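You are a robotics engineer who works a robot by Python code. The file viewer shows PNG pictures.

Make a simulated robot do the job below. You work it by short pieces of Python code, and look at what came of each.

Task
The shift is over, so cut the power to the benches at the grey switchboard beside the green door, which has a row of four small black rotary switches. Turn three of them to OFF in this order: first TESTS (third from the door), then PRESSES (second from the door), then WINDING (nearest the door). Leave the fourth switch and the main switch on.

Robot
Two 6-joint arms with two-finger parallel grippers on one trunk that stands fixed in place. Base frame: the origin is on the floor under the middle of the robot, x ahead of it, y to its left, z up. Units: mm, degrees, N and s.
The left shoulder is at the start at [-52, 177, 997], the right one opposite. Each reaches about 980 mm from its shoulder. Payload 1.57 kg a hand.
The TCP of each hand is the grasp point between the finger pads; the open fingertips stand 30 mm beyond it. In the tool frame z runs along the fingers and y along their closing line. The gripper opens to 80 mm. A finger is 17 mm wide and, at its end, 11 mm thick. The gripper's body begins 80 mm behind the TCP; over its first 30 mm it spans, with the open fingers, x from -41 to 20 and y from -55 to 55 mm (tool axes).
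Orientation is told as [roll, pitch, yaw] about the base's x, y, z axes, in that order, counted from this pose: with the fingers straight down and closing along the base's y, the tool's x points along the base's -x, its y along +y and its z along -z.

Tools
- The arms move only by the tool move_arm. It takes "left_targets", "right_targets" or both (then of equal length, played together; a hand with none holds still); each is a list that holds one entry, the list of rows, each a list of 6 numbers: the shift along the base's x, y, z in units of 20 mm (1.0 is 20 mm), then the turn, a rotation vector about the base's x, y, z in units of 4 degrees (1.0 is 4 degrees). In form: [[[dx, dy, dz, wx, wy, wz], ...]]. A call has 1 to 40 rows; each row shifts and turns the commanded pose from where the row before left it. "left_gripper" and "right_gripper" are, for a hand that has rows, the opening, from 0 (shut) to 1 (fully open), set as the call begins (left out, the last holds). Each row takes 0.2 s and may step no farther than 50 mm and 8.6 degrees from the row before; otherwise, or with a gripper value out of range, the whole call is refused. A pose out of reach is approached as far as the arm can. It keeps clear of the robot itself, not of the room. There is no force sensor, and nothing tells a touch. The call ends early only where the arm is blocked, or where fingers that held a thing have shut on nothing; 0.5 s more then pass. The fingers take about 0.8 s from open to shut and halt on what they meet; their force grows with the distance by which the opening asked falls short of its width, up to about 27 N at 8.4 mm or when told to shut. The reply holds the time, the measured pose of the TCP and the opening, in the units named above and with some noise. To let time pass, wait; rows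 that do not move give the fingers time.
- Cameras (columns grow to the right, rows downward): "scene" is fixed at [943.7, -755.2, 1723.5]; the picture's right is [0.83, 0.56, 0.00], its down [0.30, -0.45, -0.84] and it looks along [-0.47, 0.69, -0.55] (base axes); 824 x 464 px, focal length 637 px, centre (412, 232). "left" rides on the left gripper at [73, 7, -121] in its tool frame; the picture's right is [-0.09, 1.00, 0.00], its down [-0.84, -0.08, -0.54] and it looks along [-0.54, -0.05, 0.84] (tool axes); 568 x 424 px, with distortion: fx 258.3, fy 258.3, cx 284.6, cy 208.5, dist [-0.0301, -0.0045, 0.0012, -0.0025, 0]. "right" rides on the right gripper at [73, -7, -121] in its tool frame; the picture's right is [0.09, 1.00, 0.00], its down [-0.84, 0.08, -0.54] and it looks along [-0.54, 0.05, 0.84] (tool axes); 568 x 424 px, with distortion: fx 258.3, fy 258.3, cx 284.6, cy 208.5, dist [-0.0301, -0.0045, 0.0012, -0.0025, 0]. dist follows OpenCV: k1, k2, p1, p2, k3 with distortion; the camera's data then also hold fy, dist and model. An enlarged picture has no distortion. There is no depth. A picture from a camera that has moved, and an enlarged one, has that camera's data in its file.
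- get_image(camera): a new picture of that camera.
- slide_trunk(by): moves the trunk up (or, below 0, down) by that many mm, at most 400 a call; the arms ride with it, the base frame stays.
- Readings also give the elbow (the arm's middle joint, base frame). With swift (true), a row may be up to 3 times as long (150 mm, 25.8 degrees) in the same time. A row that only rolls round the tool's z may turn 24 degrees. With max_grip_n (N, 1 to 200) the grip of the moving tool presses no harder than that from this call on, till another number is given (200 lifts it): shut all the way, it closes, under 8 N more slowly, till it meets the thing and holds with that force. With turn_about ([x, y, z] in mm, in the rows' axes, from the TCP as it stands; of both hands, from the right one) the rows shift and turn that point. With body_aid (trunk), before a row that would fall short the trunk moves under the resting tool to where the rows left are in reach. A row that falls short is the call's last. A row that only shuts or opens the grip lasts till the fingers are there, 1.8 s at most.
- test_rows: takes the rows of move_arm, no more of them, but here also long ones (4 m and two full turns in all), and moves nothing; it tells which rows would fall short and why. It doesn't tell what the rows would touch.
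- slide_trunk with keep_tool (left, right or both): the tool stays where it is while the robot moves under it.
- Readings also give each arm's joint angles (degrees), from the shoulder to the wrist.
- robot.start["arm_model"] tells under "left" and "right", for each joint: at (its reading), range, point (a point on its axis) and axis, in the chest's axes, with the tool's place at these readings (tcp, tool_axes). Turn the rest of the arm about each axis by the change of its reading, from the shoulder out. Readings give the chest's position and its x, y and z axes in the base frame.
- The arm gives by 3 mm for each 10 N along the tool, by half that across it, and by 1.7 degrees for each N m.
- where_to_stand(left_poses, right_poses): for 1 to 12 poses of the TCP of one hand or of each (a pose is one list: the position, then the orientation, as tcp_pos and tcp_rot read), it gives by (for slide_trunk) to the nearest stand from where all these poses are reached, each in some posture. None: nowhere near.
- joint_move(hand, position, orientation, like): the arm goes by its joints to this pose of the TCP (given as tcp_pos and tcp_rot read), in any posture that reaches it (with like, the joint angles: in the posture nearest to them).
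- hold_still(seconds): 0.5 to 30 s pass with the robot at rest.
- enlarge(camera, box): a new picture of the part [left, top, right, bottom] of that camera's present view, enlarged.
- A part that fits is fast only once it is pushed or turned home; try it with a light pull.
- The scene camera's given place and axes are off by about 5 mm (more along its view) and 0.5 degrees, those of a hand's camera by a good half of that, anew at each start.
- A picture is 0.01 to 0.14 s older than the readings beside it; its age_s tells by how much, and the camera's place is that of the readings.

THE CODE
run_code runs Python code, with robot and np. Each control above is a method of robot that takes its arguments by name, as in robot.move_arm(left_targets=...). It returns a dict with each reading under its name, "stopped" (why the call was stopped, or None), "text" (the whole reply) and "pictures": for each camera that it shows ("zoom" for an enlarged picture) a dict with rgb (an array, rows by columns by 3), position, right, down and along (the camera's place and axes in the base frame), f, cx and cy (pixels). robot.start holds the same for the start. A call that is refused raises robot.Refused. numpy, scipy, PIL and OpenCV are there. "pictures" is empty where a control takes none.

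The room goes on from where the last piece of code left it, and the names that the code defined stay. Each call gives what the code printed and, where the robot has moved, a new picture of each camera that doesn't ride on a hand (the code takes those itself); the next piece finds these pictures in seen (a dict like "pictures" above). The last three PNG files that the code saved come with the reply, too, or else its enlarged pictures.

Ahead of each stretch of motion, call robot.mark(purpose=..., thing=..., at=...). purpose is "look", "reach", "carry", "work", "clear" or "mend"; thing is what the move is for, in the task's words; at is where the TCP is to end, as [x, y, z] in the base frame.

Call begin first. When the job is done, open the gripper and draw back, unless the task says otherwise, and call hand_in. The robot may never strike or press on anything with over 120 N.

Request:
begin()

```text
The code runs in /workdir/runs/start0.
t: 0.0
left_tcp_pos: [349.4, 33.9, 1329.2]
left_tcp_rot: [-0.1, 0.0, 0.1]
left_opening: 79.9
left_joint angles: [-24.1, 14.7, 0.0, 31.3, -3.3, 82.7, 24.3]
left_elbow: [71.7, 142.9, 1314.2]
right_tcp_pos: [360.5, -285.3, 1329.9]
right_tcp_rot: [0.0, -0.2, 0.0]
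right_opening: 80.3
right_joint angles: [18.1, 15.2, 0.0, 30.4, 2.5, 82.4, -18.3]
right_elbow: [74.9, -204.6, 1312.5]
trunk travel left (down, up): [-279.0, 49.0]
chest position: [-81.4, -1.1, 1002.0]
chest axes: [[0.9904, 0.0, -0.1382], [0.0, 1.0, 0.0], [0.1382, 0.0, 0.9904]]
at 0 s; pictures: scene
```

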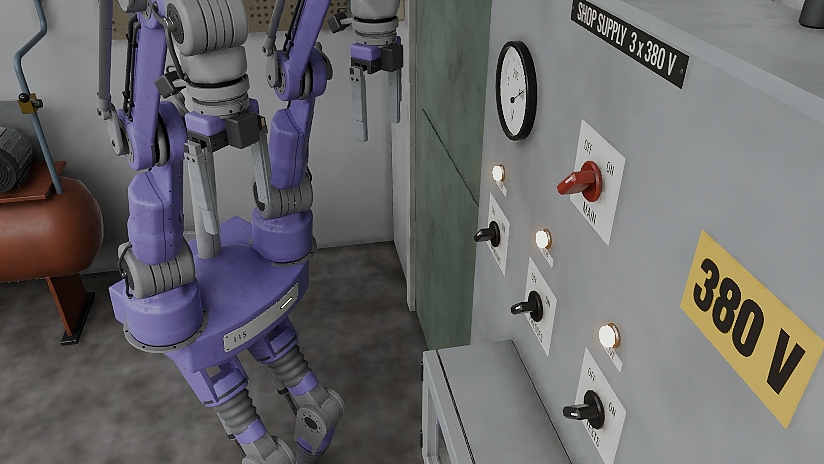

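```python
from PIL import Image
import json
print(robot.start.keys())
print(robot.start['arm_model'])
def save(p,name): Image.fromarray(p['rgb']).save(name)
for c in ['left','right']:
    r=robot.get_image(camera=c)
    p=r['pictures'][c]
    print({k:v for k,v in p.items() if k!='rgb'})
    save(p,c+'.png')
r=robot.enlarge(camera='scene',box=[450,150,690,464])
p=r['pictures']['zoom'];print({k:v for k,v in p.items() if k!='rgb'},p['rgb'].shape)
save(p,'z.png')
```

```text
dict_keys(['stopped', 'text', 't', 'left_tcp_pos', 'left_tcp_rot', 'left_opening', 'left_joint angles', 'left_elbow', 'right_tcp_pos', 'right_tcp_rot', 'right_opening', 'right_joint angles', 'right_elbow', 'trunk travel left (down, up)', 'chest position', 'chest axes', 'pictures', 'arm_model'])
{'left': {'at': [-24.13, 14.66, 0.0, 31.26, -3.27, 82.75, 24.34], 'range': [[-129.0, 129.0], [-52.0, 84.0], [0.0, 0.0], [28.0, 167.0], [-164.0, 164.0], [-115.0, 115.0], [-172.0, 172.0]], 'point': [[30.0, 176.6, -161.9], [30.0, 176.6, 0.0], [53.8, 165.9, 99.6], [109.3, 141.1, 332.0], [259.3, 73.8, 602.8], [350.6, 33.0, 602.8], [359.6, 33.0, 538.5]], 'axis': [[0.0, 0.0, 1.0], [0.0, 0.0, 0.0], [0.0, 0.0, 0.0], [0.0, 0.0, 0.0], [-0.9126, 0.4088, 0.0], [0.4081, 0.9111, 0.0571], [-0.1384, -0.0001, 0.9904]], 'slides': [False, False, False, False, False, False, False], 'tcp': [381.0, 33.0, 384.9], 'tool_axes': [[-0.9904, 0.0, -0.1384], [0.0, 1.0, 0.0001], [0.1384, 0.0001, -0.9904]]}, 'right': {'at': [18.14, 15.15, 0.0, 30.42, 2.48, 82.39, -18.29], 'range': [[-129.0, 129.0], [-52.0, 84.0], [0.0, 0.0], [28.0, 167.0], [-164.0, 164.0], [-115.0, 115.0], [-172.0, 172.0]], 'point': [[30.0, -176.6, -161.9], [30.0, -176.6, 0.0], [55.6, -184.9, 99.4], [115.3, -204.5, 331.3], [267.7, -254.4, 604.5], [362.7, -285.6, 604.5], [371.8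, -285.6, 540.1]], 'axis': [[0.0, 0.0, -1.0], [0.0, 0.0, 0.0], [0.0, 0.0, 0.0], [0.0, 0.0, 0.0], [0.9503, -0.3114, 0.0], [0.3111, 0.9494, 0.0432], [0.1391, -0.0005, -0.9903]], 'slides': [False, False, False, False, False, False, False], 'tcp': [393.3, -285.7, 386.6], 'tool_axes': [[-0.9903, 0.0002, -0.1391], [0.0003, 1.0, -0.0004], [0.1391, -0.0005, -0.9903]]}}
{'position': array([ 276.7,   39.2, 1451.4]), 'right': array([ 9.230e-02,  9.957e-01, -6.000e-04]), 'down': array([ 0.8362, -0.0773,  0.5429]), 'along': array([ 0.5406, -0.0507, -0.8398]), 'f': 258.3, 'cx': 284.6, 'cy': 208.5, 'fy': 258.3, 'dist': array([-0.0301, -0.0045,  0.0012, -0.0025,  0.    ]), 'model': 'radial', 'age_s': 0.036}
{'position': array([ 287.1, -291.7, 1451.2]), 'right': array([-0.0922,  0.9958, -0.0026]), 'down': array([0.8366, 0.0789, 0.5421]), 'along': array([ 0.54  ,  0.0478, -0.8403]), 'f': 258.3, 'cx': 284.6, 'cy': 208.5, 'fy': 258.3, 'dist': array([-0.0301, -0.0045,  0.0012, -0.0025,  0.    ]), 'model': 'radial', 'age_s': 0.027}
{'position': array([ 943.7, -755.2, 1723.5]), 'right': array([0.8292, 0.5589, 0.    ]), 'down': array([ 0.305 , -0.4526, -0.8379]), 'along': array([-0.4683,  0.6948, -0.5458]), 'f': 941.9, 'cx': 215.2, 'cy': 121.2, 'age_s': 0.082} (464, 824, 3)
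at 0 s; pictures: left.png, right.png, z.png
```

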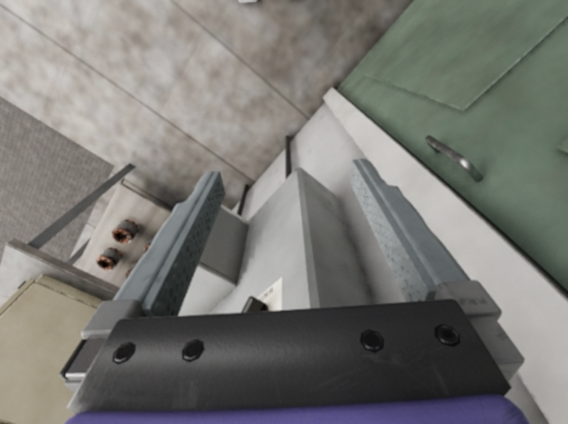

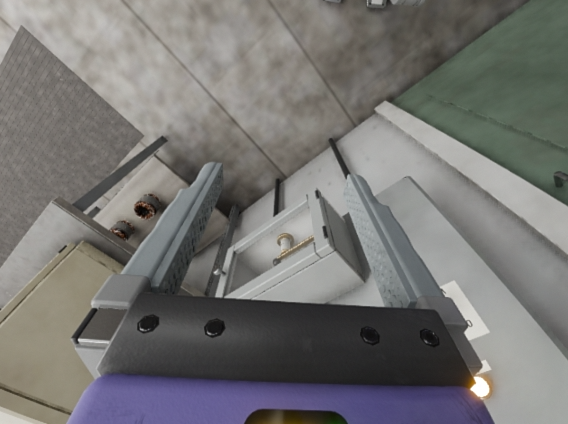

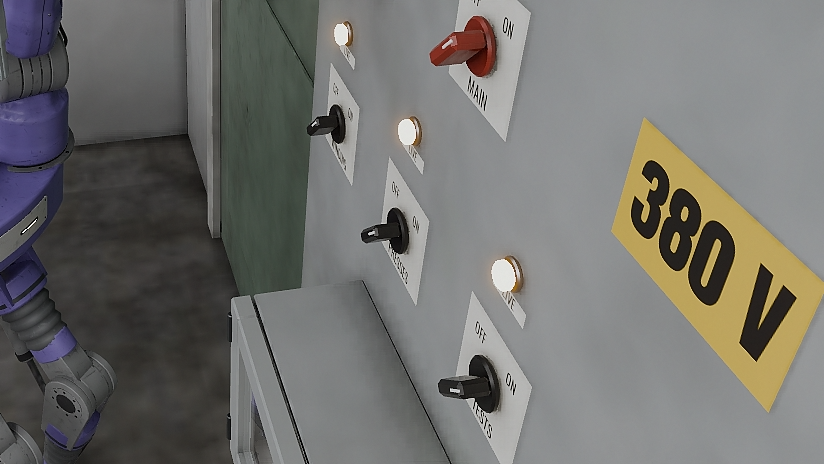

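```python
Z={}
for n,(cx,cy,w) in dict(W=(493,230,160),P=(535,305,180),T=(595,405,200)).items():
    h=w*464/824
    r=robot.enlarge(camera='scene',box=[cx-w/2,cy-h/2,cx+w/2,cy+h/2])
    p=r['pictures']['zoom'];print({k:v for k,v in p.items() if k!='rgb'},p['rgb'].shape)
    Z[n]=p
    save(p,f'z{n}.png')
```

```text
{'position': array([ 943.7, -755.2, 1723.5]), 'right': array([0.8292, 0.5589, 0.    ]), 'down': array([ 0.305 , -0.4526, -0.8379]), 'along': array([-0.4683,  0.6948, -0.5458]), 'f': 3282.7, 'cx': -5.2, 'cy': 242.3, 'age_s': 0.082} (464, 824, 3)
{'position': array([ 943.7, -755.2, 1723.5]), 'right': array([0.8292, 0.5589, 0.    ]), 'down': array([ 0.305 , -0.4526, -0.8379]), 'along': array([-0.4683,  0.6948, -0.5458]), 'f': 2916.8, 'cx': -150.8, 'cy': -102.0, 'age_s': 0.082} (464, 824, 3)
{'position': array([ 943.7, -755.2, 1723.5]), 'right': array([0.8292, 0.5589, 0.    ]), 'down': array([ 0.305 , -0.4526, -0.8379]), 'along': array([-0.4683,  0.6948, -0.5458]), 'f': 2626.1, 'cx': -342.0, 'cy': -480.8, 'age_s': 0.082} (464, 824, 3)
at 0 s; pictures: zW.png, zP.png, zT.png
```

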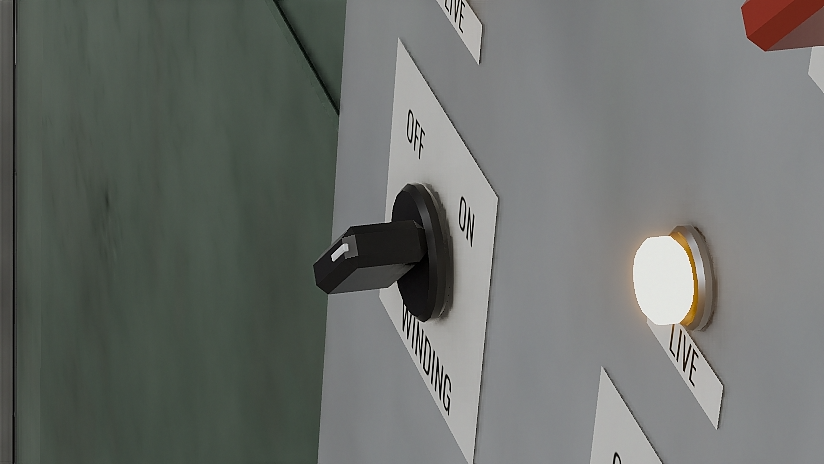

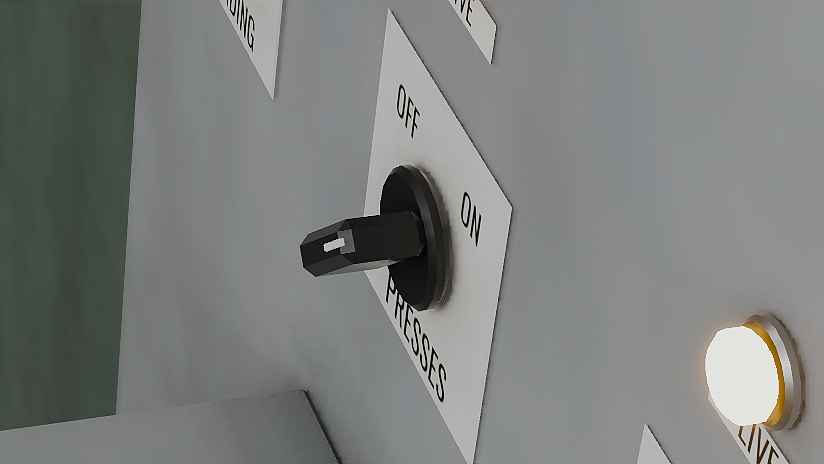

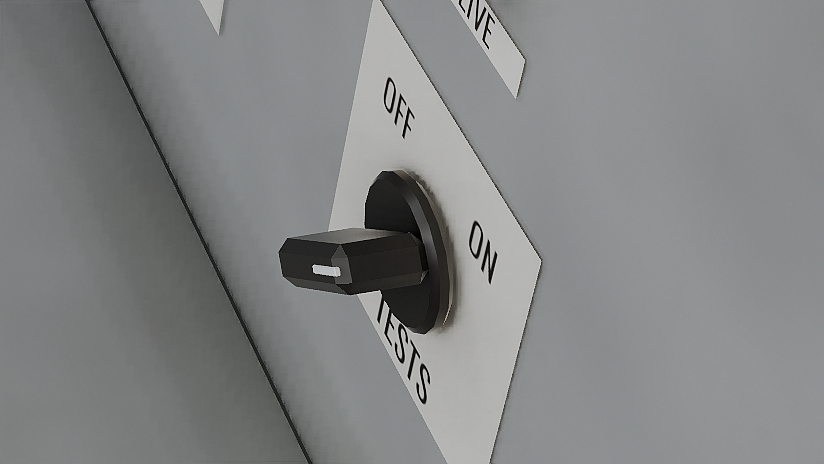

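```python
r=robot.enlarge(camera='left',box=[220,240,330,322]);ZL=r['pictures']['zoom'];save(ZL,'zl.png');print({k:v for k,v in ZL.items() if k!='rgb'},ZL['rgb'].shape)
r=robot.enlarge(camera='right',box=[380,265,568,405]);ZR=r['pictures']['zoom'];save(ZR,'zr.png');print({k:v for k,v in ZR.items() if k!='rgb'},ZR['rgb'].shape)
r=robot.enlarge(camera='scene',box=[380,150,620,285]);ZS=r['pictures']['zoom'];save(ZS,'zs.png');print({k:v for k,v in ZS.items() if k!='rgb'},ZS['rgb'].shape)
```

```text
{'position': array([ 276.7,   39.2, 1451.4]), 'right': array([ 9.230e-02,  9.957e-01, -6.000e-04]), 'down': array([ 0.8362, -0.0773,  0.5429]), 'along': array([ 0.5406, -0.0507, -0.8398]), 'f': 1314.8, 'cx': 332.2, 'cy': -160.3, 'age_s': 0.036} (421, 568, 3)
{'position': array([ 287.1, -291.7, 1451.2]), 'right': array([-0.0922,  0.9958, -0.0026]), 'down': array([0.8366, 0.0789, 0.5421]), 'along': array([ 0.54  ,  0.0478, -0.8403]), 'f': 676.5, 'cx': -252.0, 'cy': -145.9, 'age_s': 0.027} (421, 568, 3)
{'position': array([ 943.7, -755.2, 1723.5]), 'right': array([0.8292, 0.5589, 0.    ]), 'down': array([ 0.305 , -0.4526, -0.8379]), 'along': array([-0.4683,  0.6948, -0.5458]), 'f': 2188.5, 'cx': 109.9, 'cy': 281.8, 'age_s': 0.082} (464, 824, 3)
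at 0 s; pictures: zl.png, zr.png, zs.png
```

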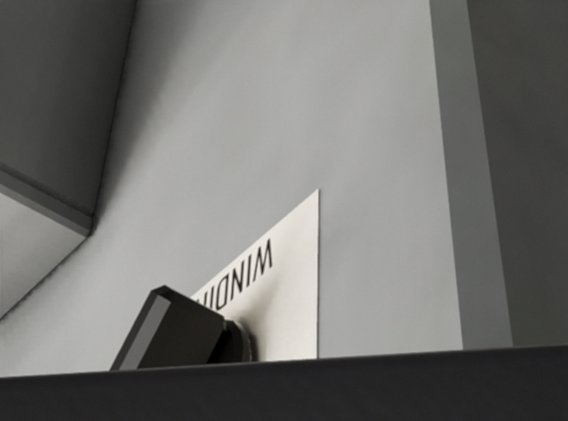

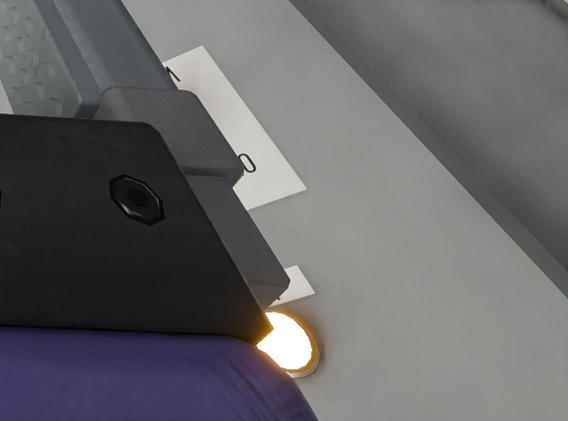

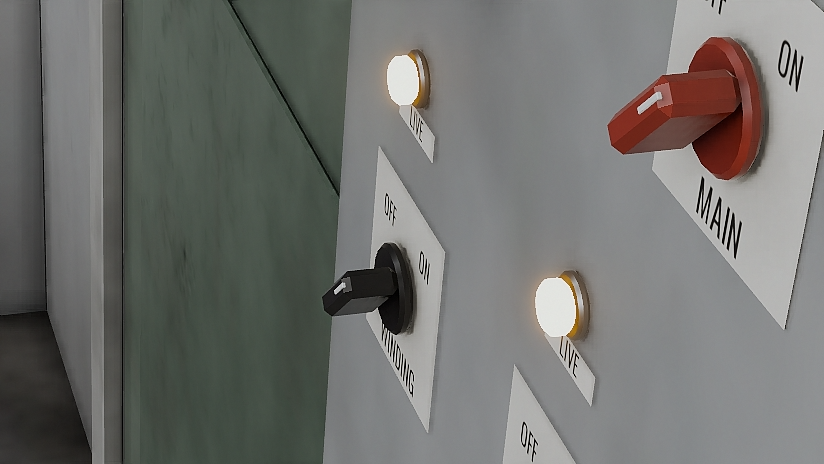

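```python
import cv2
from scipy.spatial.transform import Rotation as Rot
def ray(p,u,v):
    if 'dist' in p and p.get('dist') is not None:
        K=np.array([[p['f'],0,p['cx']],[0,p.get('fy',p['f']),p['cy']],[0,0,1]])
        x,y=cv2.undistortPoints(np.array([[[u,v]]],float),K,np.array(p['dist'],float))[0,0]
    else:
        x=(u-p['cx'])/p['f'];y=(v-p['cy'])/p['f']
    d=np.array(p['along'])+x*np.array(p['right'])+y*np.array(p['down'])
    return np.array(p['position'],float),d/np.linalg.norm(d)
def tri(rs):
    A=np.zeros((3,3));b=np.zeros(3)
    for o,d in rs:
        M=np.eye(3)-np.outer(d,d);A+=M;b+=M@o
    X=np.linalg.solve(A,b)
    return X,[round(float(np.linalg.norm(np.cross(X-o,d))),1) for o,d in rs]
def proj(p,X):
    d=np.array(X)-p['position']
    z=d@p['along']
    return np.stack([p['cx']+p['f']*(d@p['right'])/z,p['cy']+p['f']*(d@p['down'])/z],-1)
np.set_printoptions(precision=3,suppress=True)
print(tri([ray(ZL,319,188),ray(ZR,202,45),ray(Z['W'],379,293)]))
print(tri([ray(ZL,319,188),ray(ZR,202,45)]))
print(tri([ray(ZR,307,189),ray(Z['W'],399,37)]))
# top corners on a horizontal plane
pts=[('W',399,37),('W',498,197),('P',390,9),('P',512,207),('T',541,261)]
zt=tri([ray(ZR,307,189),ray(Z['W'],399,37)])[0][2]
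Q=[]
for n,u,v in pts:
    o,d=ray(Z[n],u,v);X=o+d*(zt-o[2])/d[2];Q.append(X);print(n,X)
Q=np.array(Q)
u_,s_,vt=np.linalg.svd(Q-Q.mean(0));print(vt[0],s_,np.degrees(np.arctan2(vt[0][1],vt[0][0])))
```

```text
(array([ 578.388,    4.824, 1169.155]), [5.1, 4.2, 7.9])
(array([ 577.236,    6.947, 1173.976]), [1.9, 1.9])
(array([ 575.781,    4.274, 1257.357]), [6.0, 6.0])
W [ 579.707   -7.022 1257.357]
W [ 642.323  -68.757 1257.357]
P [ 699.244 -124.838 1257.357]
P [ 761.842 -186.737 1257.357]
T [ 882.141 -305.502 1257.357]
[ 0.712 -0.702  0.   ] [326.342   0.091   0.   ] -44.62563533691675
at 0 s; pictures: none, as the robot has not moved
```

```python
U=np.array([0.7117,-0.7025,0]);N=np.array([-0.7025,-0.7117,0]);V=np.array([0,0,1.])
O=Q.mean(0)
def onplane(p,u,v,h=0,O=O):
    o,d=ray(p,u,v);t=((O+h*N-o)@N)/(d@N);return o+t*d
def loc(X,C): return np.array([(X-C)@U,(X-C)@V,(X-C)@N])
for n,u,v in [('W',379,293),('W',472,464),('P',472,463),('P',365,271),('T',376,-3)]:
    print(n,onplane(Z[n],u,v),loc(onplane(Z[n],u,v),Q[0]))
C={'W':(Q[0]+Q[1])/2-44*V,'P':(Q[2]+Q[3])/2-44*V,'T':Q[4]-44*U-44*V}
print(C)
def rect(p,C,h,half=55,s=4):
    a=np.arange(-half,half,1/s)
    A,B=np.meshgrid(a,-a)
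    X=C+A[...,None]*U+B[...,None]*V+h*N
    uv=proj(p,X).astype(np.float32)
    im=cv2.remap(p['rgb'],uv[...,0],uv[...,1],cv2.INTER_CUBIC)
    im=(255*(im/255.)**0.6).astype(np.uint8)
    c=int(half*s)
    cv2.line(im,(c,0),(c,2*c),(255,0,0),1);cv2.line(im,(0,c),(2*c,c),(255,0,0),1)
    return im
Image.fromarray(np.vstack([np.hstack([rect(Z[n],C[n],h) for n in 'WPT']) for h in (0,35)])).save('rect.png')
```

```text
W [ 579.459   -6.706 1168.267] [ -0.398 -89.09   -0.05 ]
W [ 642.541  -68.973 1168.991] [ 88.24  -88.366  -0.05 ]
P [ 762.111 -186.997 1169.657] [256.249 -87.7    -0.05 ]
P [ 702.987 -128.637 1167.454] [173.173 -89.903  -0.05 ]
T [ 819.236 -243.384 1256.502] [336.517  -0.855  -0.05 ]
{'W': array([ 611.015,  -37.889, 1213.357]), 'P': array([ 730.543, -155.788, 1213.357]), 'T': array([ 850.826, -274.592, 1213.357])}
at 0 s; pictures: rect.png
```

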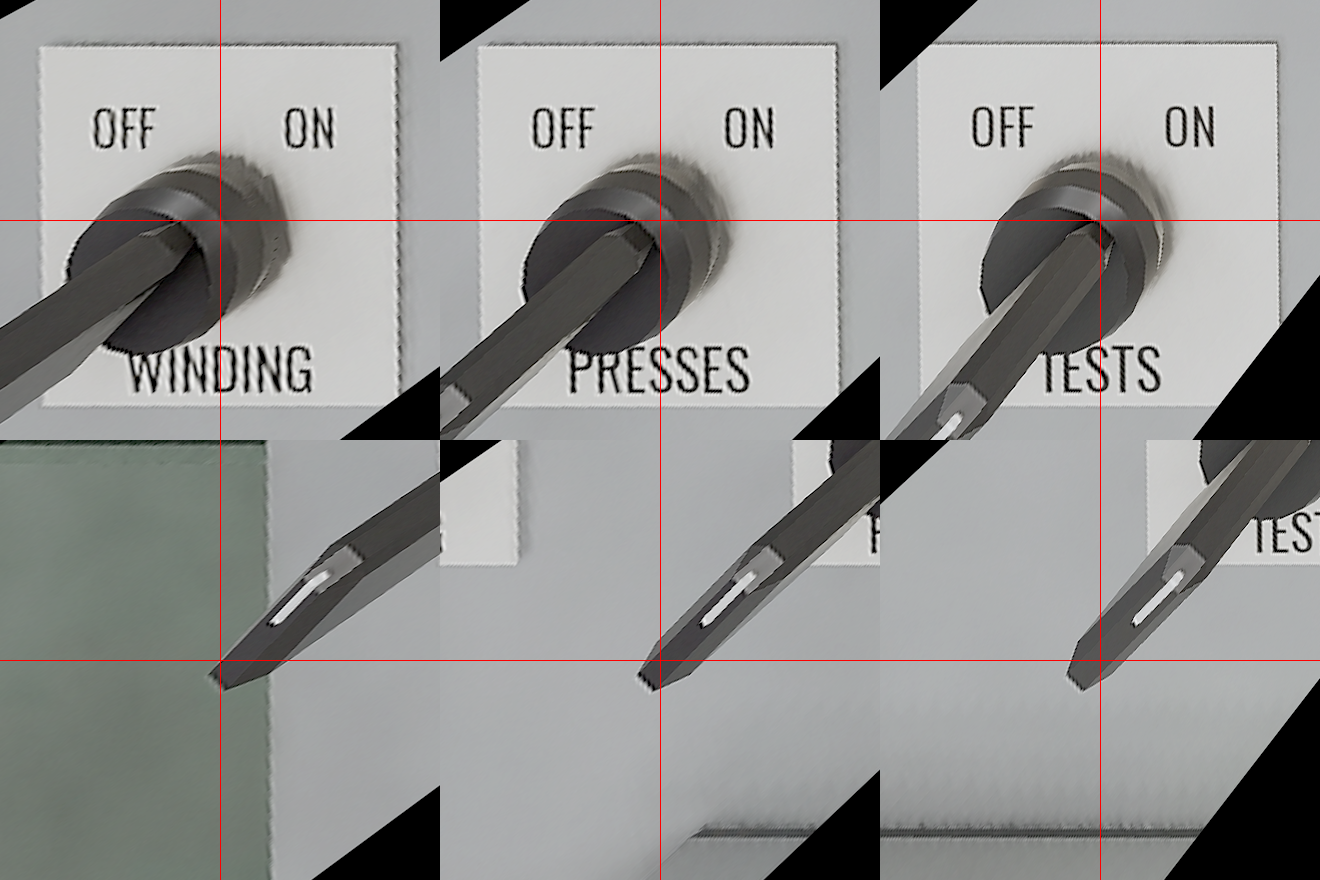

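```python
for n in C: C[n]=C[n]-0.5*V
Image.fromarray(np.vstack([np.hstack([rect(Z[n],C[n],h,half=27.5,s=8) for n in 'WPT']) for h in (6,31)])).save('rect.png')
S0=robot.start['pictures']['scene']
print('box top',onplane(S0,513,340),loc(onplane(S0,513,340),C['W']),onplane(S0,570,462))
zb=onplane(S0,513,340)[2]
o,d=ray(S0,423,351);X=o+d*(zb-o[2])/d[2];print('box front',X,loc(X,C['W']))
R0=np.array([[-1,0,0],[0,1,0],[0,0,-1.]])
def Rm(rpy): return Rot.from_euler('xyz',rpy,degrees=True).as_matrix()@R0
def rpy(R): return Rot.from_matrix(R@R0.T).as_euler('xyz',degrees=True)
def Rk(ang,flip=False):
    # ang: pointer angle clockwise from up; tool x opposite to the pointer
    a=np.radians(ang);x=-(np.sin(a)*U+np.cos(a)*V)
    if flip:x=-x
    z=-N/np.linalg.norm(N);x=x-z*(x@z);x/=np.linalg.norm(x);return np.stack([x,np.cross(z,x),z],1)
for flip in (False,True):
  for n in 'TPW':
    poses=[list(C[n]+h*N)+list(rpy(Rk(a,flip))) for a in (45,0,-48) for h in (40,100)]
    r=robot.where_to_stand(right_poses=poses);print(flip,n,r['text'])
poses=[list(C[n]+h*N)+list(rpy(Rk(a))) for a in (45,-48) for h in (40,100) for n in 'TPW']
print(robot.where_to_stand(right_poses=poses)['text'])
```

```text
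box top [ 682.738 -108.649 1094.242] [ 100.754 -118.615   -0.025] [ 829.326 -253.343 1088.226]
box front [ 587.913 -199.677 1094.242] [  97.214 -118.615  131.374]
solution.py:74: UserWarning: Gimbal lock detected. Setting third angle to zero since it is not possible to uniquely determine all angles.
False T by: None
False P by: 0.0
False W by: 0.0
True T by: None
True P by: 0.0
True W by: 0.0
by: None
at 0 s; pictures: scene, rect.png
```

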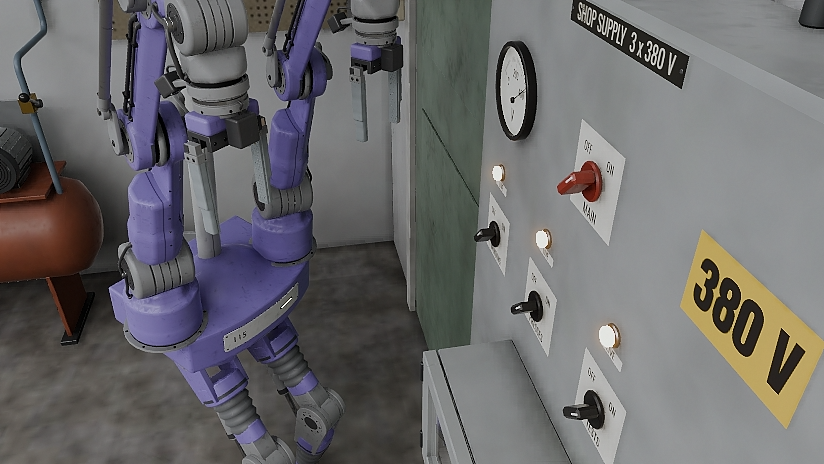

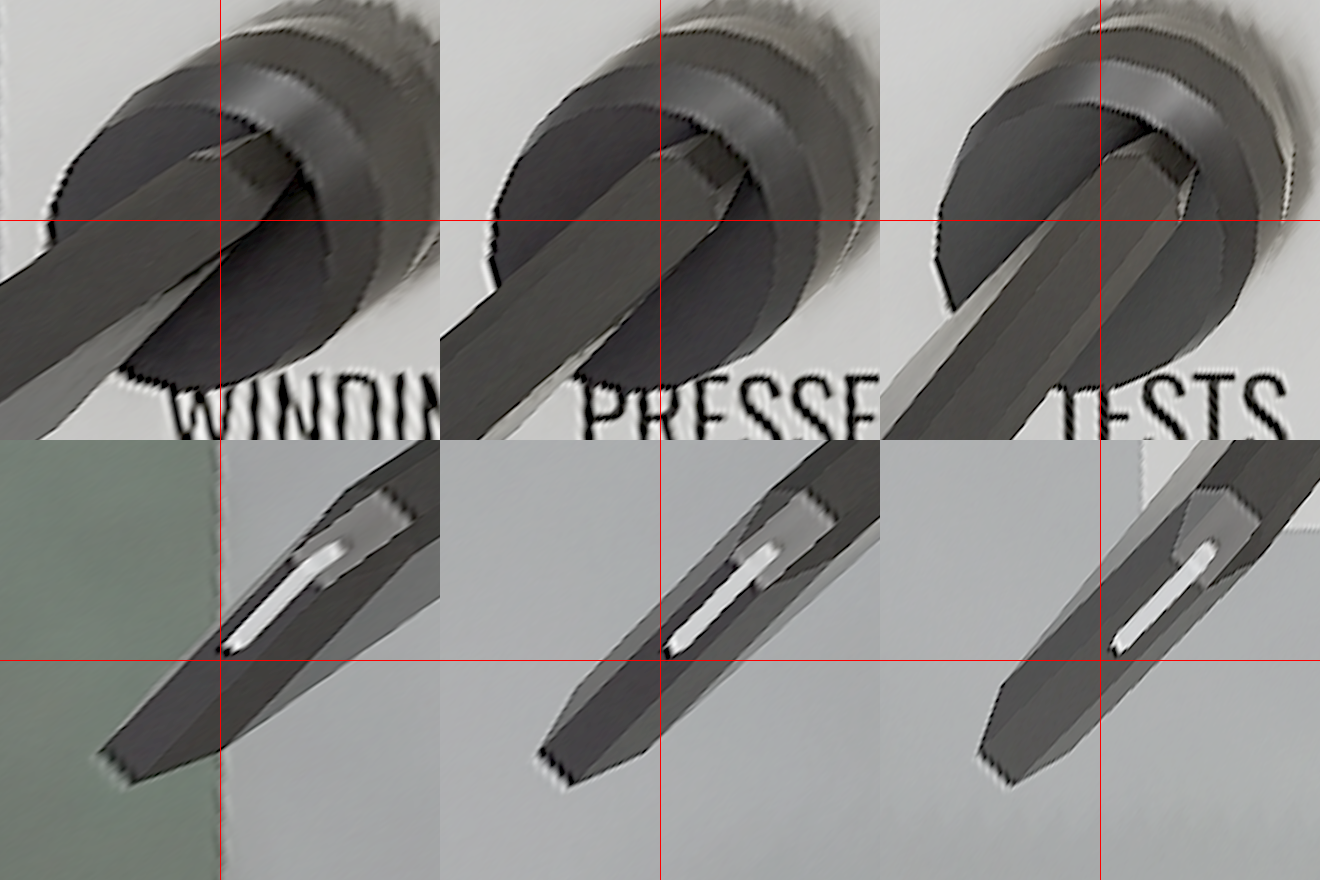

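```python
import warnings,time;warnings.filterwarnings('ignore')
def state():
    return robot.get_image(camera='right')
st=robot.start
def rows_to(p0,Ra,p1,Rb,n=1):
    w=Rot.from_matrix(Rb@Ra.T).as_rotvec(degrees=True)
    return [list((np.array(p1)-p0)/20/n)+list(w/4/n)]*n
p0=np.array(st['right_tcp_pos']);Ra=Rm(st['right_tcp_rot'])
t=time.time()
r=robot.test_rows(right_targets=[rows_to(p0,Ra,C['T']+40*N,Rk(45),10)]);print(r['text'],time.time()-t)
for yaw in (0,5,10,15,20,25,30):
    out=[]
    for a in (45,1,-45):
        R=Rot.from_euler('z',-yaw,degrees=True).as_matrix()@Rk(a)
        P=C['T']+21*N-20*R[:,2]
        out.append(robot.where_to_stand(right_poses=[list(P)+list(rpy(R))])['text'])
    print(yaw,out,time.time()-t)
```

```text
right hand would fall short: row 7, 8, 9, 10 (row 7: the arm is stretched; short by 13.0 mm and 2.0 degrees; no clear posture reaches the last pose from here; with body_aid the robot looks for a place from which the rows are in reach) 0.2722046375274658
0 ['by: None', 'by: None', 'by: None'] 0.6518146991729736
5 ['by: None', 'by: None', 'by: None'] 1.0385708808898926
10 ['by: None', 'by: None', 'by: None'] 1.4180026054382324
15 ['by: None', 'by: None', 'by: None'] 1.7886457443237305
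20 ['by: None', 'by: None', 'by: None'] 2.1757307052612305
25 ['by: None', 'by: None', 'by: None'] 2.5567855834960938
30 ['by: 0.0', 'by: 0.0', 'by: 0.0'] 3.011713981628418
at 0 s; pictures: scene
```

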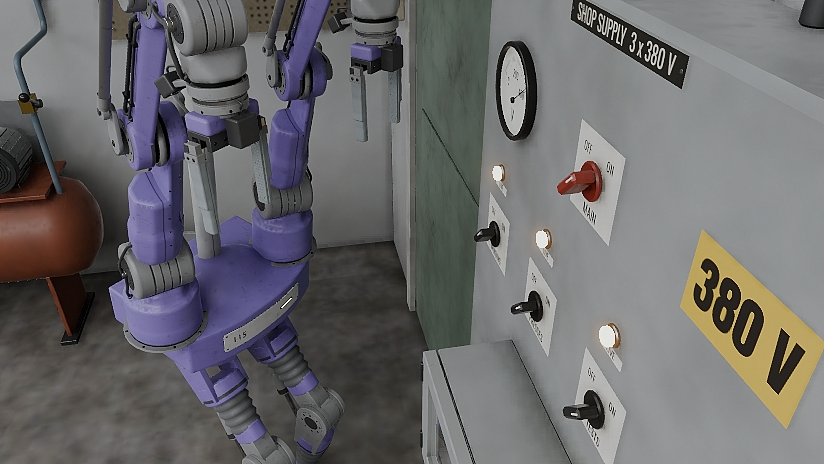

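```python
R=Rk(45)
for s in range(0,170,10):
    P=C['P']+40*N+s*U
    print(s,robot.where_to_stand(right_poses=[list(P)+list(rpy(R))])['text'],end='; ')
print()
def lean(R,amt,dirn):
    # wrist displaced toward direction dirn (deg clockwise from up, seen facing the board)
    a=np.radians(dirn);d=np.sin(a)*U+np.cos(a)*V
    ax=np.cross(N,d);ax/=np.linalg.norm(ax)
    return Rot.from_rotvec(ax*amt,degrees=True).as_matrix()@R
for dirn in (180,210,225,240,255,270,285,315):
    out=[]
    for amt in (10,15,20,25,30,35,40):
        R=lean(Rk(45),amt,dirn)
        P=C['T']+21*N-20*R[:,2]
        out.append(robot.where_to_stand(right_poses=[list(P)+list(rpy(R))])['text'][4:])
    print(dirn,out)
for dirn in (225,255,270):
    out=[]
    for amt in (20,30,40,50):
        R=lean(Rk(45),amt,dirn)
        P=C['T']+21*N-20*R[:,2]
        out.append(robot.where_to_stand(left_poses=[list(P)+list(rpy(R))])['text'][4:])
    print('left',dirn,out)
```

```text
0 by: 0.0; 10 by: 0.0; 20 by: 0.0; 30 by: 0.0; 40 by: 0.0; 50 by: 0.0; 60 by: 0.0; 70 by: 0.0; 80 by: None; 90 by: None; 100 by: None; 110 by: None; 120 by: None; 130 by: None; 140 by: None; 150 by: None; 160 by: None; 
180 ['None', 'None', 'None', 'None', 'None', 'None', 'None']
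210 ['None', 'None', 'None', 'None', 'None', 'None', 'None']
225 ['None', 'None', 'None', 'None', 'None', '0.0', '0.0']
240 ['None', 'None', 'None', 'None', '0.0', '0.0', '0.0']
255 ['None', 'None', 'None', '0.0', '0.0', '0.0', '0.0']
270 ['None', 'None', 'None', 'None', '0.0', '0.0', '0.0']
285 ['None', 'None', 'None', 'None', 'None', '0.0', '0.0']
315 ['None', 'None', 'None', 'None', 'None', 'None', 'None']
left 225 ['None', 'None', 'None', 'None']
left 255 ['None', 'None', 'None', 'None']
left 270 ['None', 'None', 'None', 'None']
at 0 s; pictures: scene
```

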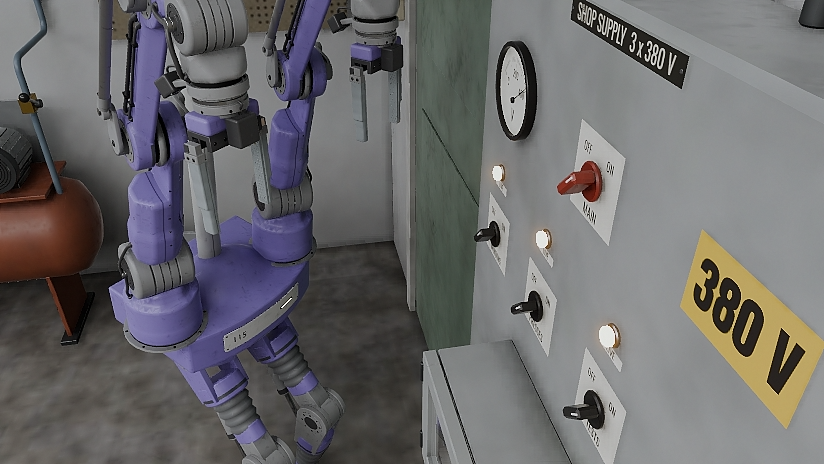

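```python
def path_rows(p0,Ra,poses):
    rows=[]
    for P,R in poses:
        rows+=rows_to(p0,Ra,P,R,1);p0,Ra=np.array(P),R
    return [[float(x) for x in r] for r in rows]
def interp(P0,Ra,P1,Rb,n):
    w=Rot.from_matrix(Rb@Ra.T).as_rotvec()
    return [(P0+(P1-P0)*k/n,Rot.from_rotvec(w*k/n).as_matrix()@Ra) for k in range(1,n+1)]
def Tpose(a,amt,dirn,h0=18,back=0,flip=False):
    R=lean(Rk(a,flip),amt,dirn);return C['T']+h0*N-(30+back)*R[:,2],R
for dirn in (225,235,245,255,265,275):
    P1,R1=Tpose(45,45,dirn)
    poses=interp(p0,Ra,P1,R1,10)+[Tpose(45,45-k,dirn) for k in range(1,31)]
    print(dirn,robot.test_rows(right_targets=[path_rows(p0,Ra,poses)])['text'])
R=Rk(45)
for s in range(70,84,1):
    P=C['P']+40*N+s*U
    print(s,robot.where_to_stand(right_poses=[list(P)+list(rpy(R))])['text'],end='; ')
```

```text
225 every row is in reach
235 every row is in reach
245 every row is in reach
255 every row is in reach
265 every row is in reach
275 every row is in reach
70 by: 0.0; 71 by: 0.0; 72 by: 0.0; 73 by: 0.0; 74 by: 0.0; 75 by: None; 76 by: None; 77 by: None; 78 by: None; 79 by: None; 80 by: None; 81 by: None; 82 by: None; 83 by: None;
at 0 s; pictures: scene
```

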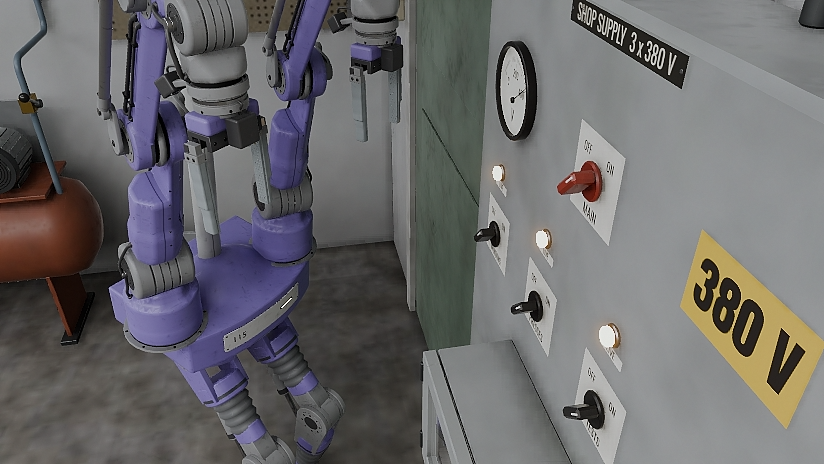

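```python
for dirn in (180,200,225,255,275,300,315):
    P1,R1=Tpose(45,30,255)
    poses=interp(p0,Ra,P1,R1,9)+[Tpose(45,30-k,dirn) for k in range(0,31)]
    r=robot.test_rows(right_targets=[path_rows(p0,Ra,poses)])
    print(dirn,r['text'])
print({k:v for k,v in r.items() if k!='pictures'})
```

```text
180 right hand would fall short: row 10, 11, 12, 13, 14, 15, 16, 17, 18, 19, 20, 21, 22, 23, 24, 25, 26, 27, 28, 29, 30, 31, 32, 33, 34, 35, 36, 37, 38, 39, 40 (row 10: the arm is stretched; short by 6.0 mm and 12.0 degrees; no clear posture reaches the last pose from here; with body_aid the robot looks for a place from which the rows are in reach)
200 right hand would fall short: row 17, 18, 19, 20, 21, 22, 23, 24, 25, 26, 27, 28, 29, 30, 31, 32, 33, 34, 35, 36, 37, 38, 39, 40 (row 17: the arm is stretched; short by 4.0 mm and 2.0 degrees; no clear posture reaches the last pose from here; with body_aid the robot looks for a place from which the rows are in reach)
225 right hand would fall short: row 27, 28, 29, 30, 31, 32, 33, 34, 35, 36, 37, 38, 39, 40 (row 27: the arm is stretched; short by 3.0 mm and 2.0 degrees; no clear posture reaches the last pose from here; with body_aid the robot looks for a place from which the rows are in reach)
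255 right hand would fall short: row 28, 29, 30, 31, 32, 33, 34, 35, 36, 37, 38, 39, 40 (row 28: the arm is stretched; short by 3.0 mm and 1.0 degrees; no clear posture reaches the last pose from here; with body_aid the robot looks for a place from which the rows are in reach)
275 right hand would fall short: row 27, 28, 29, 30, 31, 32, 33, 34, 35, 36, 37, 38, 39, 40 (row 27: the arm is stretched; short by 4.0 mm and 2.0 degrees; no clear posture reaches the last pose from here; with body_aid the robot looks for a place from which the rows are in reach)
300 right hand would fall short: row 16, 17, 18, 19, 20, 21, 22, 23, 24, 25, 26, 27, 28, 29, 30, 31, 32, 33, 34, 35, 36, 37, 38, 39, 40 (row 16: the arm is stretched; short by 3.0 mm and 2.0 degrees; no clear posture reaches the last pose from here; with body_aid the robot looks for a place from which the rows are in reach)
315 right hand would fall short: row 10, 11, 12, 13, 14, 15, 16, 17, 18, 19, 20, 21, 22, 23, 24, 25, 26, 27, 28, 29, 30, 31, 32, 33, 34, 35, 36, 37, 38, 39, 40 (row 10: the arm is stretched; short by 5.0 mm and 8.0 degrees; no clear posture reaches the last pose from here; with body_aid the robot looks for a place from which the rows are in reach)
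{'stopped': None, 'text': 'right hand would fall short: row 10, 11, 12, 13, 14, 15, 16, 17, 18, 19, 20, 21, 22, 23, 24, 25, 26, 27, 28, 29, 30, 31, 32, 33, 34, 35, 36, 37, 38, 39, 40 (row 10: the arm is stretched; short by 5.0 mm and 8.0 degrees; no clear posture reaches the last pose from here; with body_aid the robot looks for a place from which the rows are in reach)', 'right hand would fall short': 'row 10, 11, 12, 13, 14, 15, 16, 17, 18, 19, 20, 21, 22, 23, 24, 25, 26, 27, 28, 29, 30, 31, 32, 33, 34, 35, 36, 37, 38, 39, 40 (row 10: the arm is stretched; short by 5.0 mm and 8.0 degrees; no clear posture reaches the last pose from here; with body_aid the robot looks for a place from which the rows are in reach)'}
at 0 s; pictures: scene
```

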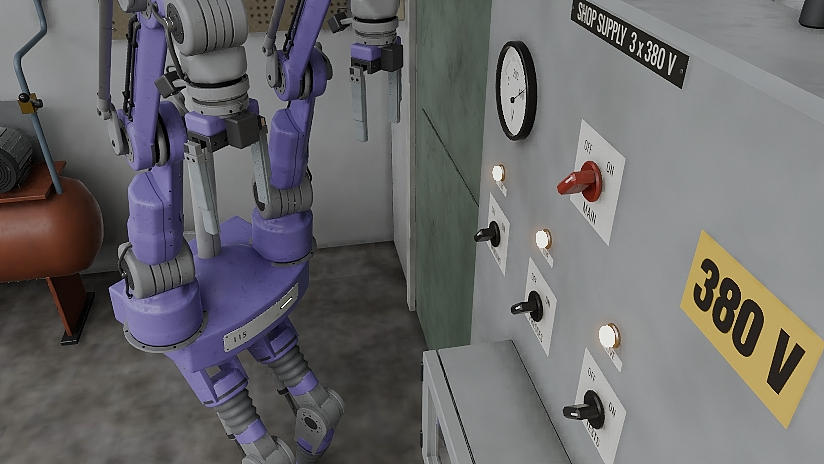

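```python
am=robot.start['arm_model']['right']
CH=np.array(robot.start['chest position']);CA=np.array(robot.start['chest axes']).T
from scipy.optimize import least_squares
pt=np.array(am['point']);ax=np.array(am['axis']);at=np.array(am['at']);TA=np.array(am['tool_axes']).T
w_tool=TA.T@(pt[5]-np.array(am['tcp']));print('wrist in tool',w_tool)
def ik(P,R,q0):
    Pc=CA.T@(P-CH);Rc=CA.T@R
    w=Pc+Rc@w_tool-pt[1]
    j1=-np.degrees(np.arctan2(w[1],w[0]))
    dist=np.hypot(np.hypot(w[0],w[1])-100,w[2])
    rv=lambda a,d:Rot.from_rotvec(a/np.linalg.norm(a)*d,degrees=True).as_matrix()
    def f(q):
        M=rv(ax[0],j1-at[0])@rv(ax[4],q[0]-at[4])@rv(ax[5],q[1]-at[5])@rv(ax[6],q[2]-at[6])@TA
        return Rot.from_matrix(M@Rc.T).as_rotvec()
    q=least_squares(f,q0).x
    return j1,dist,q
def ease(P0,Ra,P1,Rb,n):
    w=Rot.from_matrix(Rb@Ra.T).as_rotvec()
    v=np.minimum(1,np.minimum(np.arange(1,n+1),np.arange(n,0,-1))/max(1,min(4,n/3)));s=np.cumsum(v)/v.sum()
    return [(P0+(P1-P0)*k,Rot.from_rotvec(w*k).as_matrix()@Ra) for k in s]
P1,R1=Tpose(45,17,250,h0=16,back=65)
print(P1,np.linalg.norm(Rot.from_matrix(R1@Ra.T).as_rotvec(degrees=True)))
seq=ease(p0,Ra,P1,R1,18)+[Tpose(a,17,250,h0=16) for a in (45,15,-15,-50)]+[Tpose(-50,17,250,h0=16,back=50)]
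seq+=[(C['P']+100*N+80*U,Rk(0)),(C['P']+90*N,Rk(45))]+[(C['P']+42*N,Rk(a)) for a in (45,0,-48)]+[(C['P']+90*N,Rk(-48)),(C['W']+100*N+80*U,Rk(0)),(C['W']+90*N,Rk(45))]+[(C['W']+42*N,Rk(a)) for a in (45,0,-48)]+[(C['W']+160*N,Rk(-48))]
q=at[4:]
for P,R in seq:
    j1,d,q=ik(P,R,q);cam=P+R@np.array([73,-7,-121.])
    print(P.round(),round(j1),round(d),q.round(),'cam',loc(cam,C['W']).round())
print(robot.test_rows(right_targets=[path_rows(p0,Ra,seq)])['text'])
```

```text
wrist in tool [  -0.007    0.004 -220.043]
[ 757.19  -332.301 1203.357] 96.64551306584042
[ 367. -286. 1328.] 19 652 [  4.  81. -19.] cam [-47. 234. 408.]
[ 380. -288. 1324.] 20 651 [  7.  80. -20.] cam [-38. 226. 406.]
[ 400. -290. 1317.] 21 648 [ 11.  78. -22.] cam [-24. 213. 402.]
[ 427. -293. 1309.] 23 643 [ 18.  75. -24.] cam [ -6. 195. 397.]
[ 453. -296. 1300.] 25 636 [ 24.  73. -27.] cam [ 12. 176. 390.]
[ 480. -299. 1292.] 26 629 [ 30.  70. -29.] cam [ 31. 156. 382.]
[ 506. -303. 1284.] 27 620 [ 37.  69. -31.] cam [ 49. 134. 372.]
[ 532. -306. 1275.] 28 612 [ 44.  67. -33.] cam [ 68. 113. 361.]
[ 559. -309. 1267.] 28 604 [ 51.  65. -36.] cam [ 86.  90. 349.]
[ 585. -312. 1258.] 29 596 [ 57.  64. -38.] cam [105.  67. 335.]
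[ 612. -315. 1250.] 28 590 [ 64.  62. -40.] cam [124.  44. 319.]
[ 638. -318. 1241.] 28 586 [ 71.  61. -43.] cam [144.  21. 302.]
[ 665. -321. 1233.] 27 585 [ 79.  59. -45.] cam [163.  -1. 283.]
[ 691. -324. 1224.] 27 586 [ 86.  58. -48.] cam [183. -24. 262.]
[ 718. -328. 1216.] 26 591 [ 94.  56. -52.] cam [203. -46. 240.]
[ 737. -330. 1210.] 25 597 [100.  56. -54.] cam [218. -62. 222.]
[ 751. -332. 1205.] 24 602 [103.  55. -56.] cam [228. -72. 210.]
[ 757. -332. 1203.] 24 605 [105.  55. -57.] cam [234. -77. 204.]
[ 814. -301. 1210.] 20 646 [106.  51. -59.] cam [251. -71. 142.]
[ 814. -301. 1210.] 20 646 [106.  51. -89.] cam [285. -87. 150.]
[ 814. -301. 1210.] 20 646 [ 106.   51. -119.] cam [321. -84. 161.]
[ 814. -301. 1210.] 20 646 [ 106.   51. -154.] cam [354. -57. 173.]
[ 770. -325. 1205.] 23 614 [ 106.   54. -153.] cam [340. -62. 221.]
[ 717. -283. 1213.] 24 613 [ 96.  70. -98.] cam [255. -73. 221.]
[ 667. -220. 1213.] 21 549 [ 96.  66. -53.] cam [121. -57. 211.]
[ 701. -186. 1213.] 16 569 [ 96.  62. -54.] cam [121. -57. 163.]
[ 701. -186. 1213.] 16 569 [ 96.  62. -99.] cam [175. -73. 163.]
[ 701. -186. 1213.] 16 569 [  96.   62. -147.] cam [227. -44. 163.]
[ 667. -220. 1213.] 21 549 [  96.   66. -146.] cam [227. -44. 211.]
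[ 598. -165. 1213.] 17 475 [ 96.  63. -98.] cam [ 87. -73. 221.]
[ 548. -102. 1213.] 11 421 [ 97.  57. -54.] cam [-47. -57. 211.]
[ 582.  -68. 1213.] 6 445 [ 97.  52. -55.] cam [-47. -57. 163.]
[ 582.  -68. 1213.] 6 445 [  97.   52. -100.] cam [  7. -73. 163.]
[ 582.  -68. 1213.] 6 445 [  97.   52. -148.] cam [ 59. -44. 163.]
[ 499. -152. 1213.] 20 391 [  96.   66. -146.] cam [ 59. -44. 281.]
every row is in reach
at 0 s; pictures: scene
```

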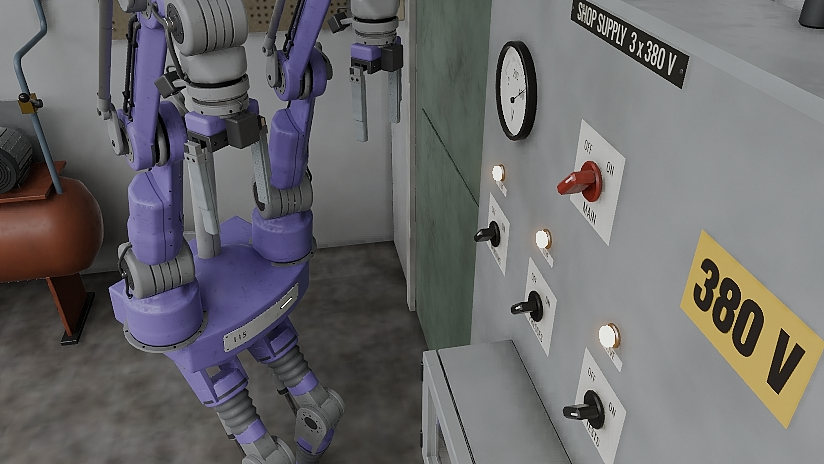

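```python
cur=[p0.copy(),Ra.copy()]
LOG=[]
def go(poses,grip=None,**kw):
    rows=path_rows(cur[0],cur[1],poses)
    a=dict(right_targets=[rows]);a.update(kw)
    if grip is not None:a['right_gripper']=grip
    r=robot.move_arm(**a)
    cur[0],cur[1]=np.array(poses[-1][0]),poses[-1][1]
    Pm=np.array(r['right_tcp_pos']);Rr=Rm(r['right_tcp_rot'])
    print('stopped',r['stopped'],'t',r['t'],'pos',Pm,'err',Pm-cur[0],'roterr(tool)',Rot.from_matrix(cur[1].T@Rr).as_rotvec(degrees=True),'open',r['right_opening'],r['right_joint angles'],r['chest position'])
    LOG.append(r);return r
P1,R1=Tpose(45,17,257,h0=16,back=65)
robot.mark(purpose='reach',thing='TESTS switch',at=[float(x) for x in Tpose(45,17,257,h0=16)[0]])
r=go(ease(p0,Ra,P1,R1,17),grip=0.45)
H1=robot.get_image(camera='right')['pictures']['right'];save(H1,'h.png')
S1=robot.enlarge(camera='scene',box=[400,300,690,464])['pictures']['zoom'];save(S1,'s.png')
```

```text
stopped None t 3.9 pos [ 758.5 -330.  1206.4] err [ 1.996  1.624 -0.209] roterr(tool) [ 0.17  0.03 -0.27] open 35.8 [23.9, 40.7, 0.0, 86.6, 103.2, 53.9, -56.4] [-81.4, -1.0, 1002.0]
at 4 s; pictures: scene, h.png, s.png
```

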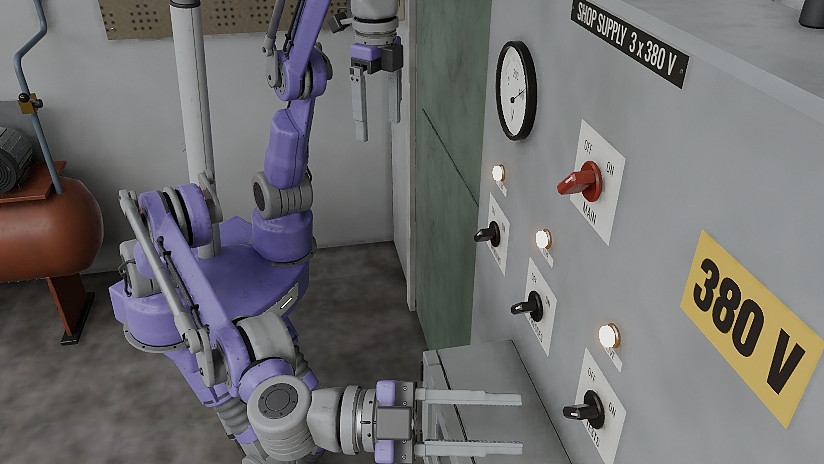

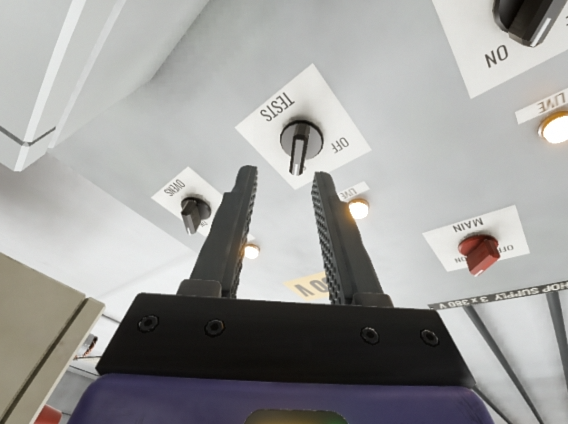

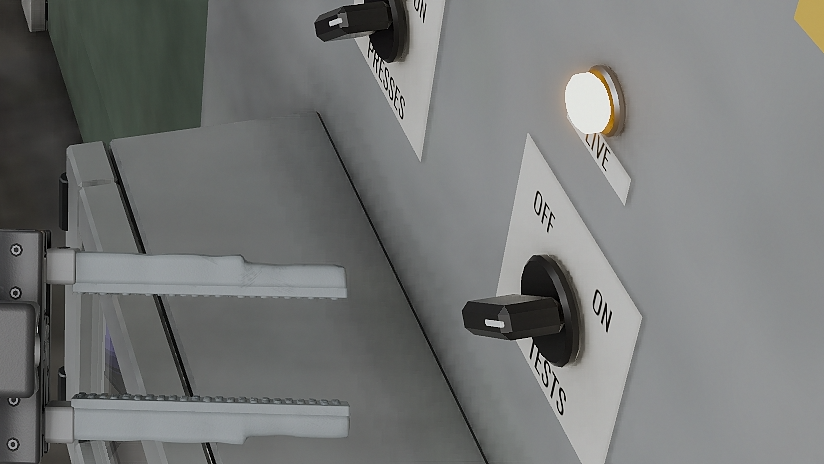

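```python
r=robot.enlarge(camera='right',box=[205,55,405,205]);HZ1=r['pictures']['zoom'];save(HZ1,'hz.png');print({k:v for k,v in HZ1.items() if k!='rgb'});print(r['text'])
Image.fromarray(HZ1['rgb']).resize((1136,2*HZ1['rgb'].shape[0]),Image.BICUBIC).save('hz.png')
Image.fromarray(H1['rgb']).resize((1704,1272),Image.BICUBIC).save('h3.png')
S2=robot.enlarge(camera='scene',box=[490,375,648,464])['pictures']['zoom'];save(S2,'s.png');print({k:v for k,v in S2.items() if k!='rgb'})
Pm=np.array(LOG[-1]['right_tcp_pos']);Rr=Rm(LOG[-1]['right_tcp_rot'])
for sx in (-1,1):
    for sy in (-1,1):
        X=Pm+Rr@np.array([8.5*sx,17.9*sy,30]);print(sx,sy,proj(HZ1,X)*2,proj(S2,X))
for su,sv in ((-1,1),(1,1),(1,-1),(-1,-1)):
    print(su,sv,proj(HZ1,C['T']+44.3*su*U+44.3*sv*V)*2)
```

```text
{'position': array([ 632.1, -341.9, 1141.8]), 'right': array([-0.406,  0.651,  0.642]), 'down': array([-0.247, -0.754,  0.608]), 'along': array([0.88 , 0.088, 0.467]), 'f': 707.1, 'cx': 224.6, 'cy': 430.8, 'age_s': 0.022}
2.74 times; it has an f, cx and cy of its own
{'position': array([ 943.7, -755.2, 1723.5]), 'right': array([0.829, 0.559, 0.   ]), 'down': array([ 0.305, -0.453, -0.838]), 'along': array([-0.468,  0.695, -0.546]), 'f': 3323.2, 'cx': -406.5, 'cy': -745.5, 'age_s': 0.109}
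-1 -1 [277.735 768.284] [169.914 278.628]
-1 1 [570.685 791.32 ] [167.17   89.856]
1 -1 [281.64  638.723] [164.924 270.534]
1 1 [590.837 664.501] [162.302  86.487]
-1 1 [835.82  548.474]
1 1 [429.009 764.901]
1 -1 [ 84.532 424.857]
-1 -1 [489.198  68.825]
at 4 s; pictures: hz.png, h3.png, s.png
```

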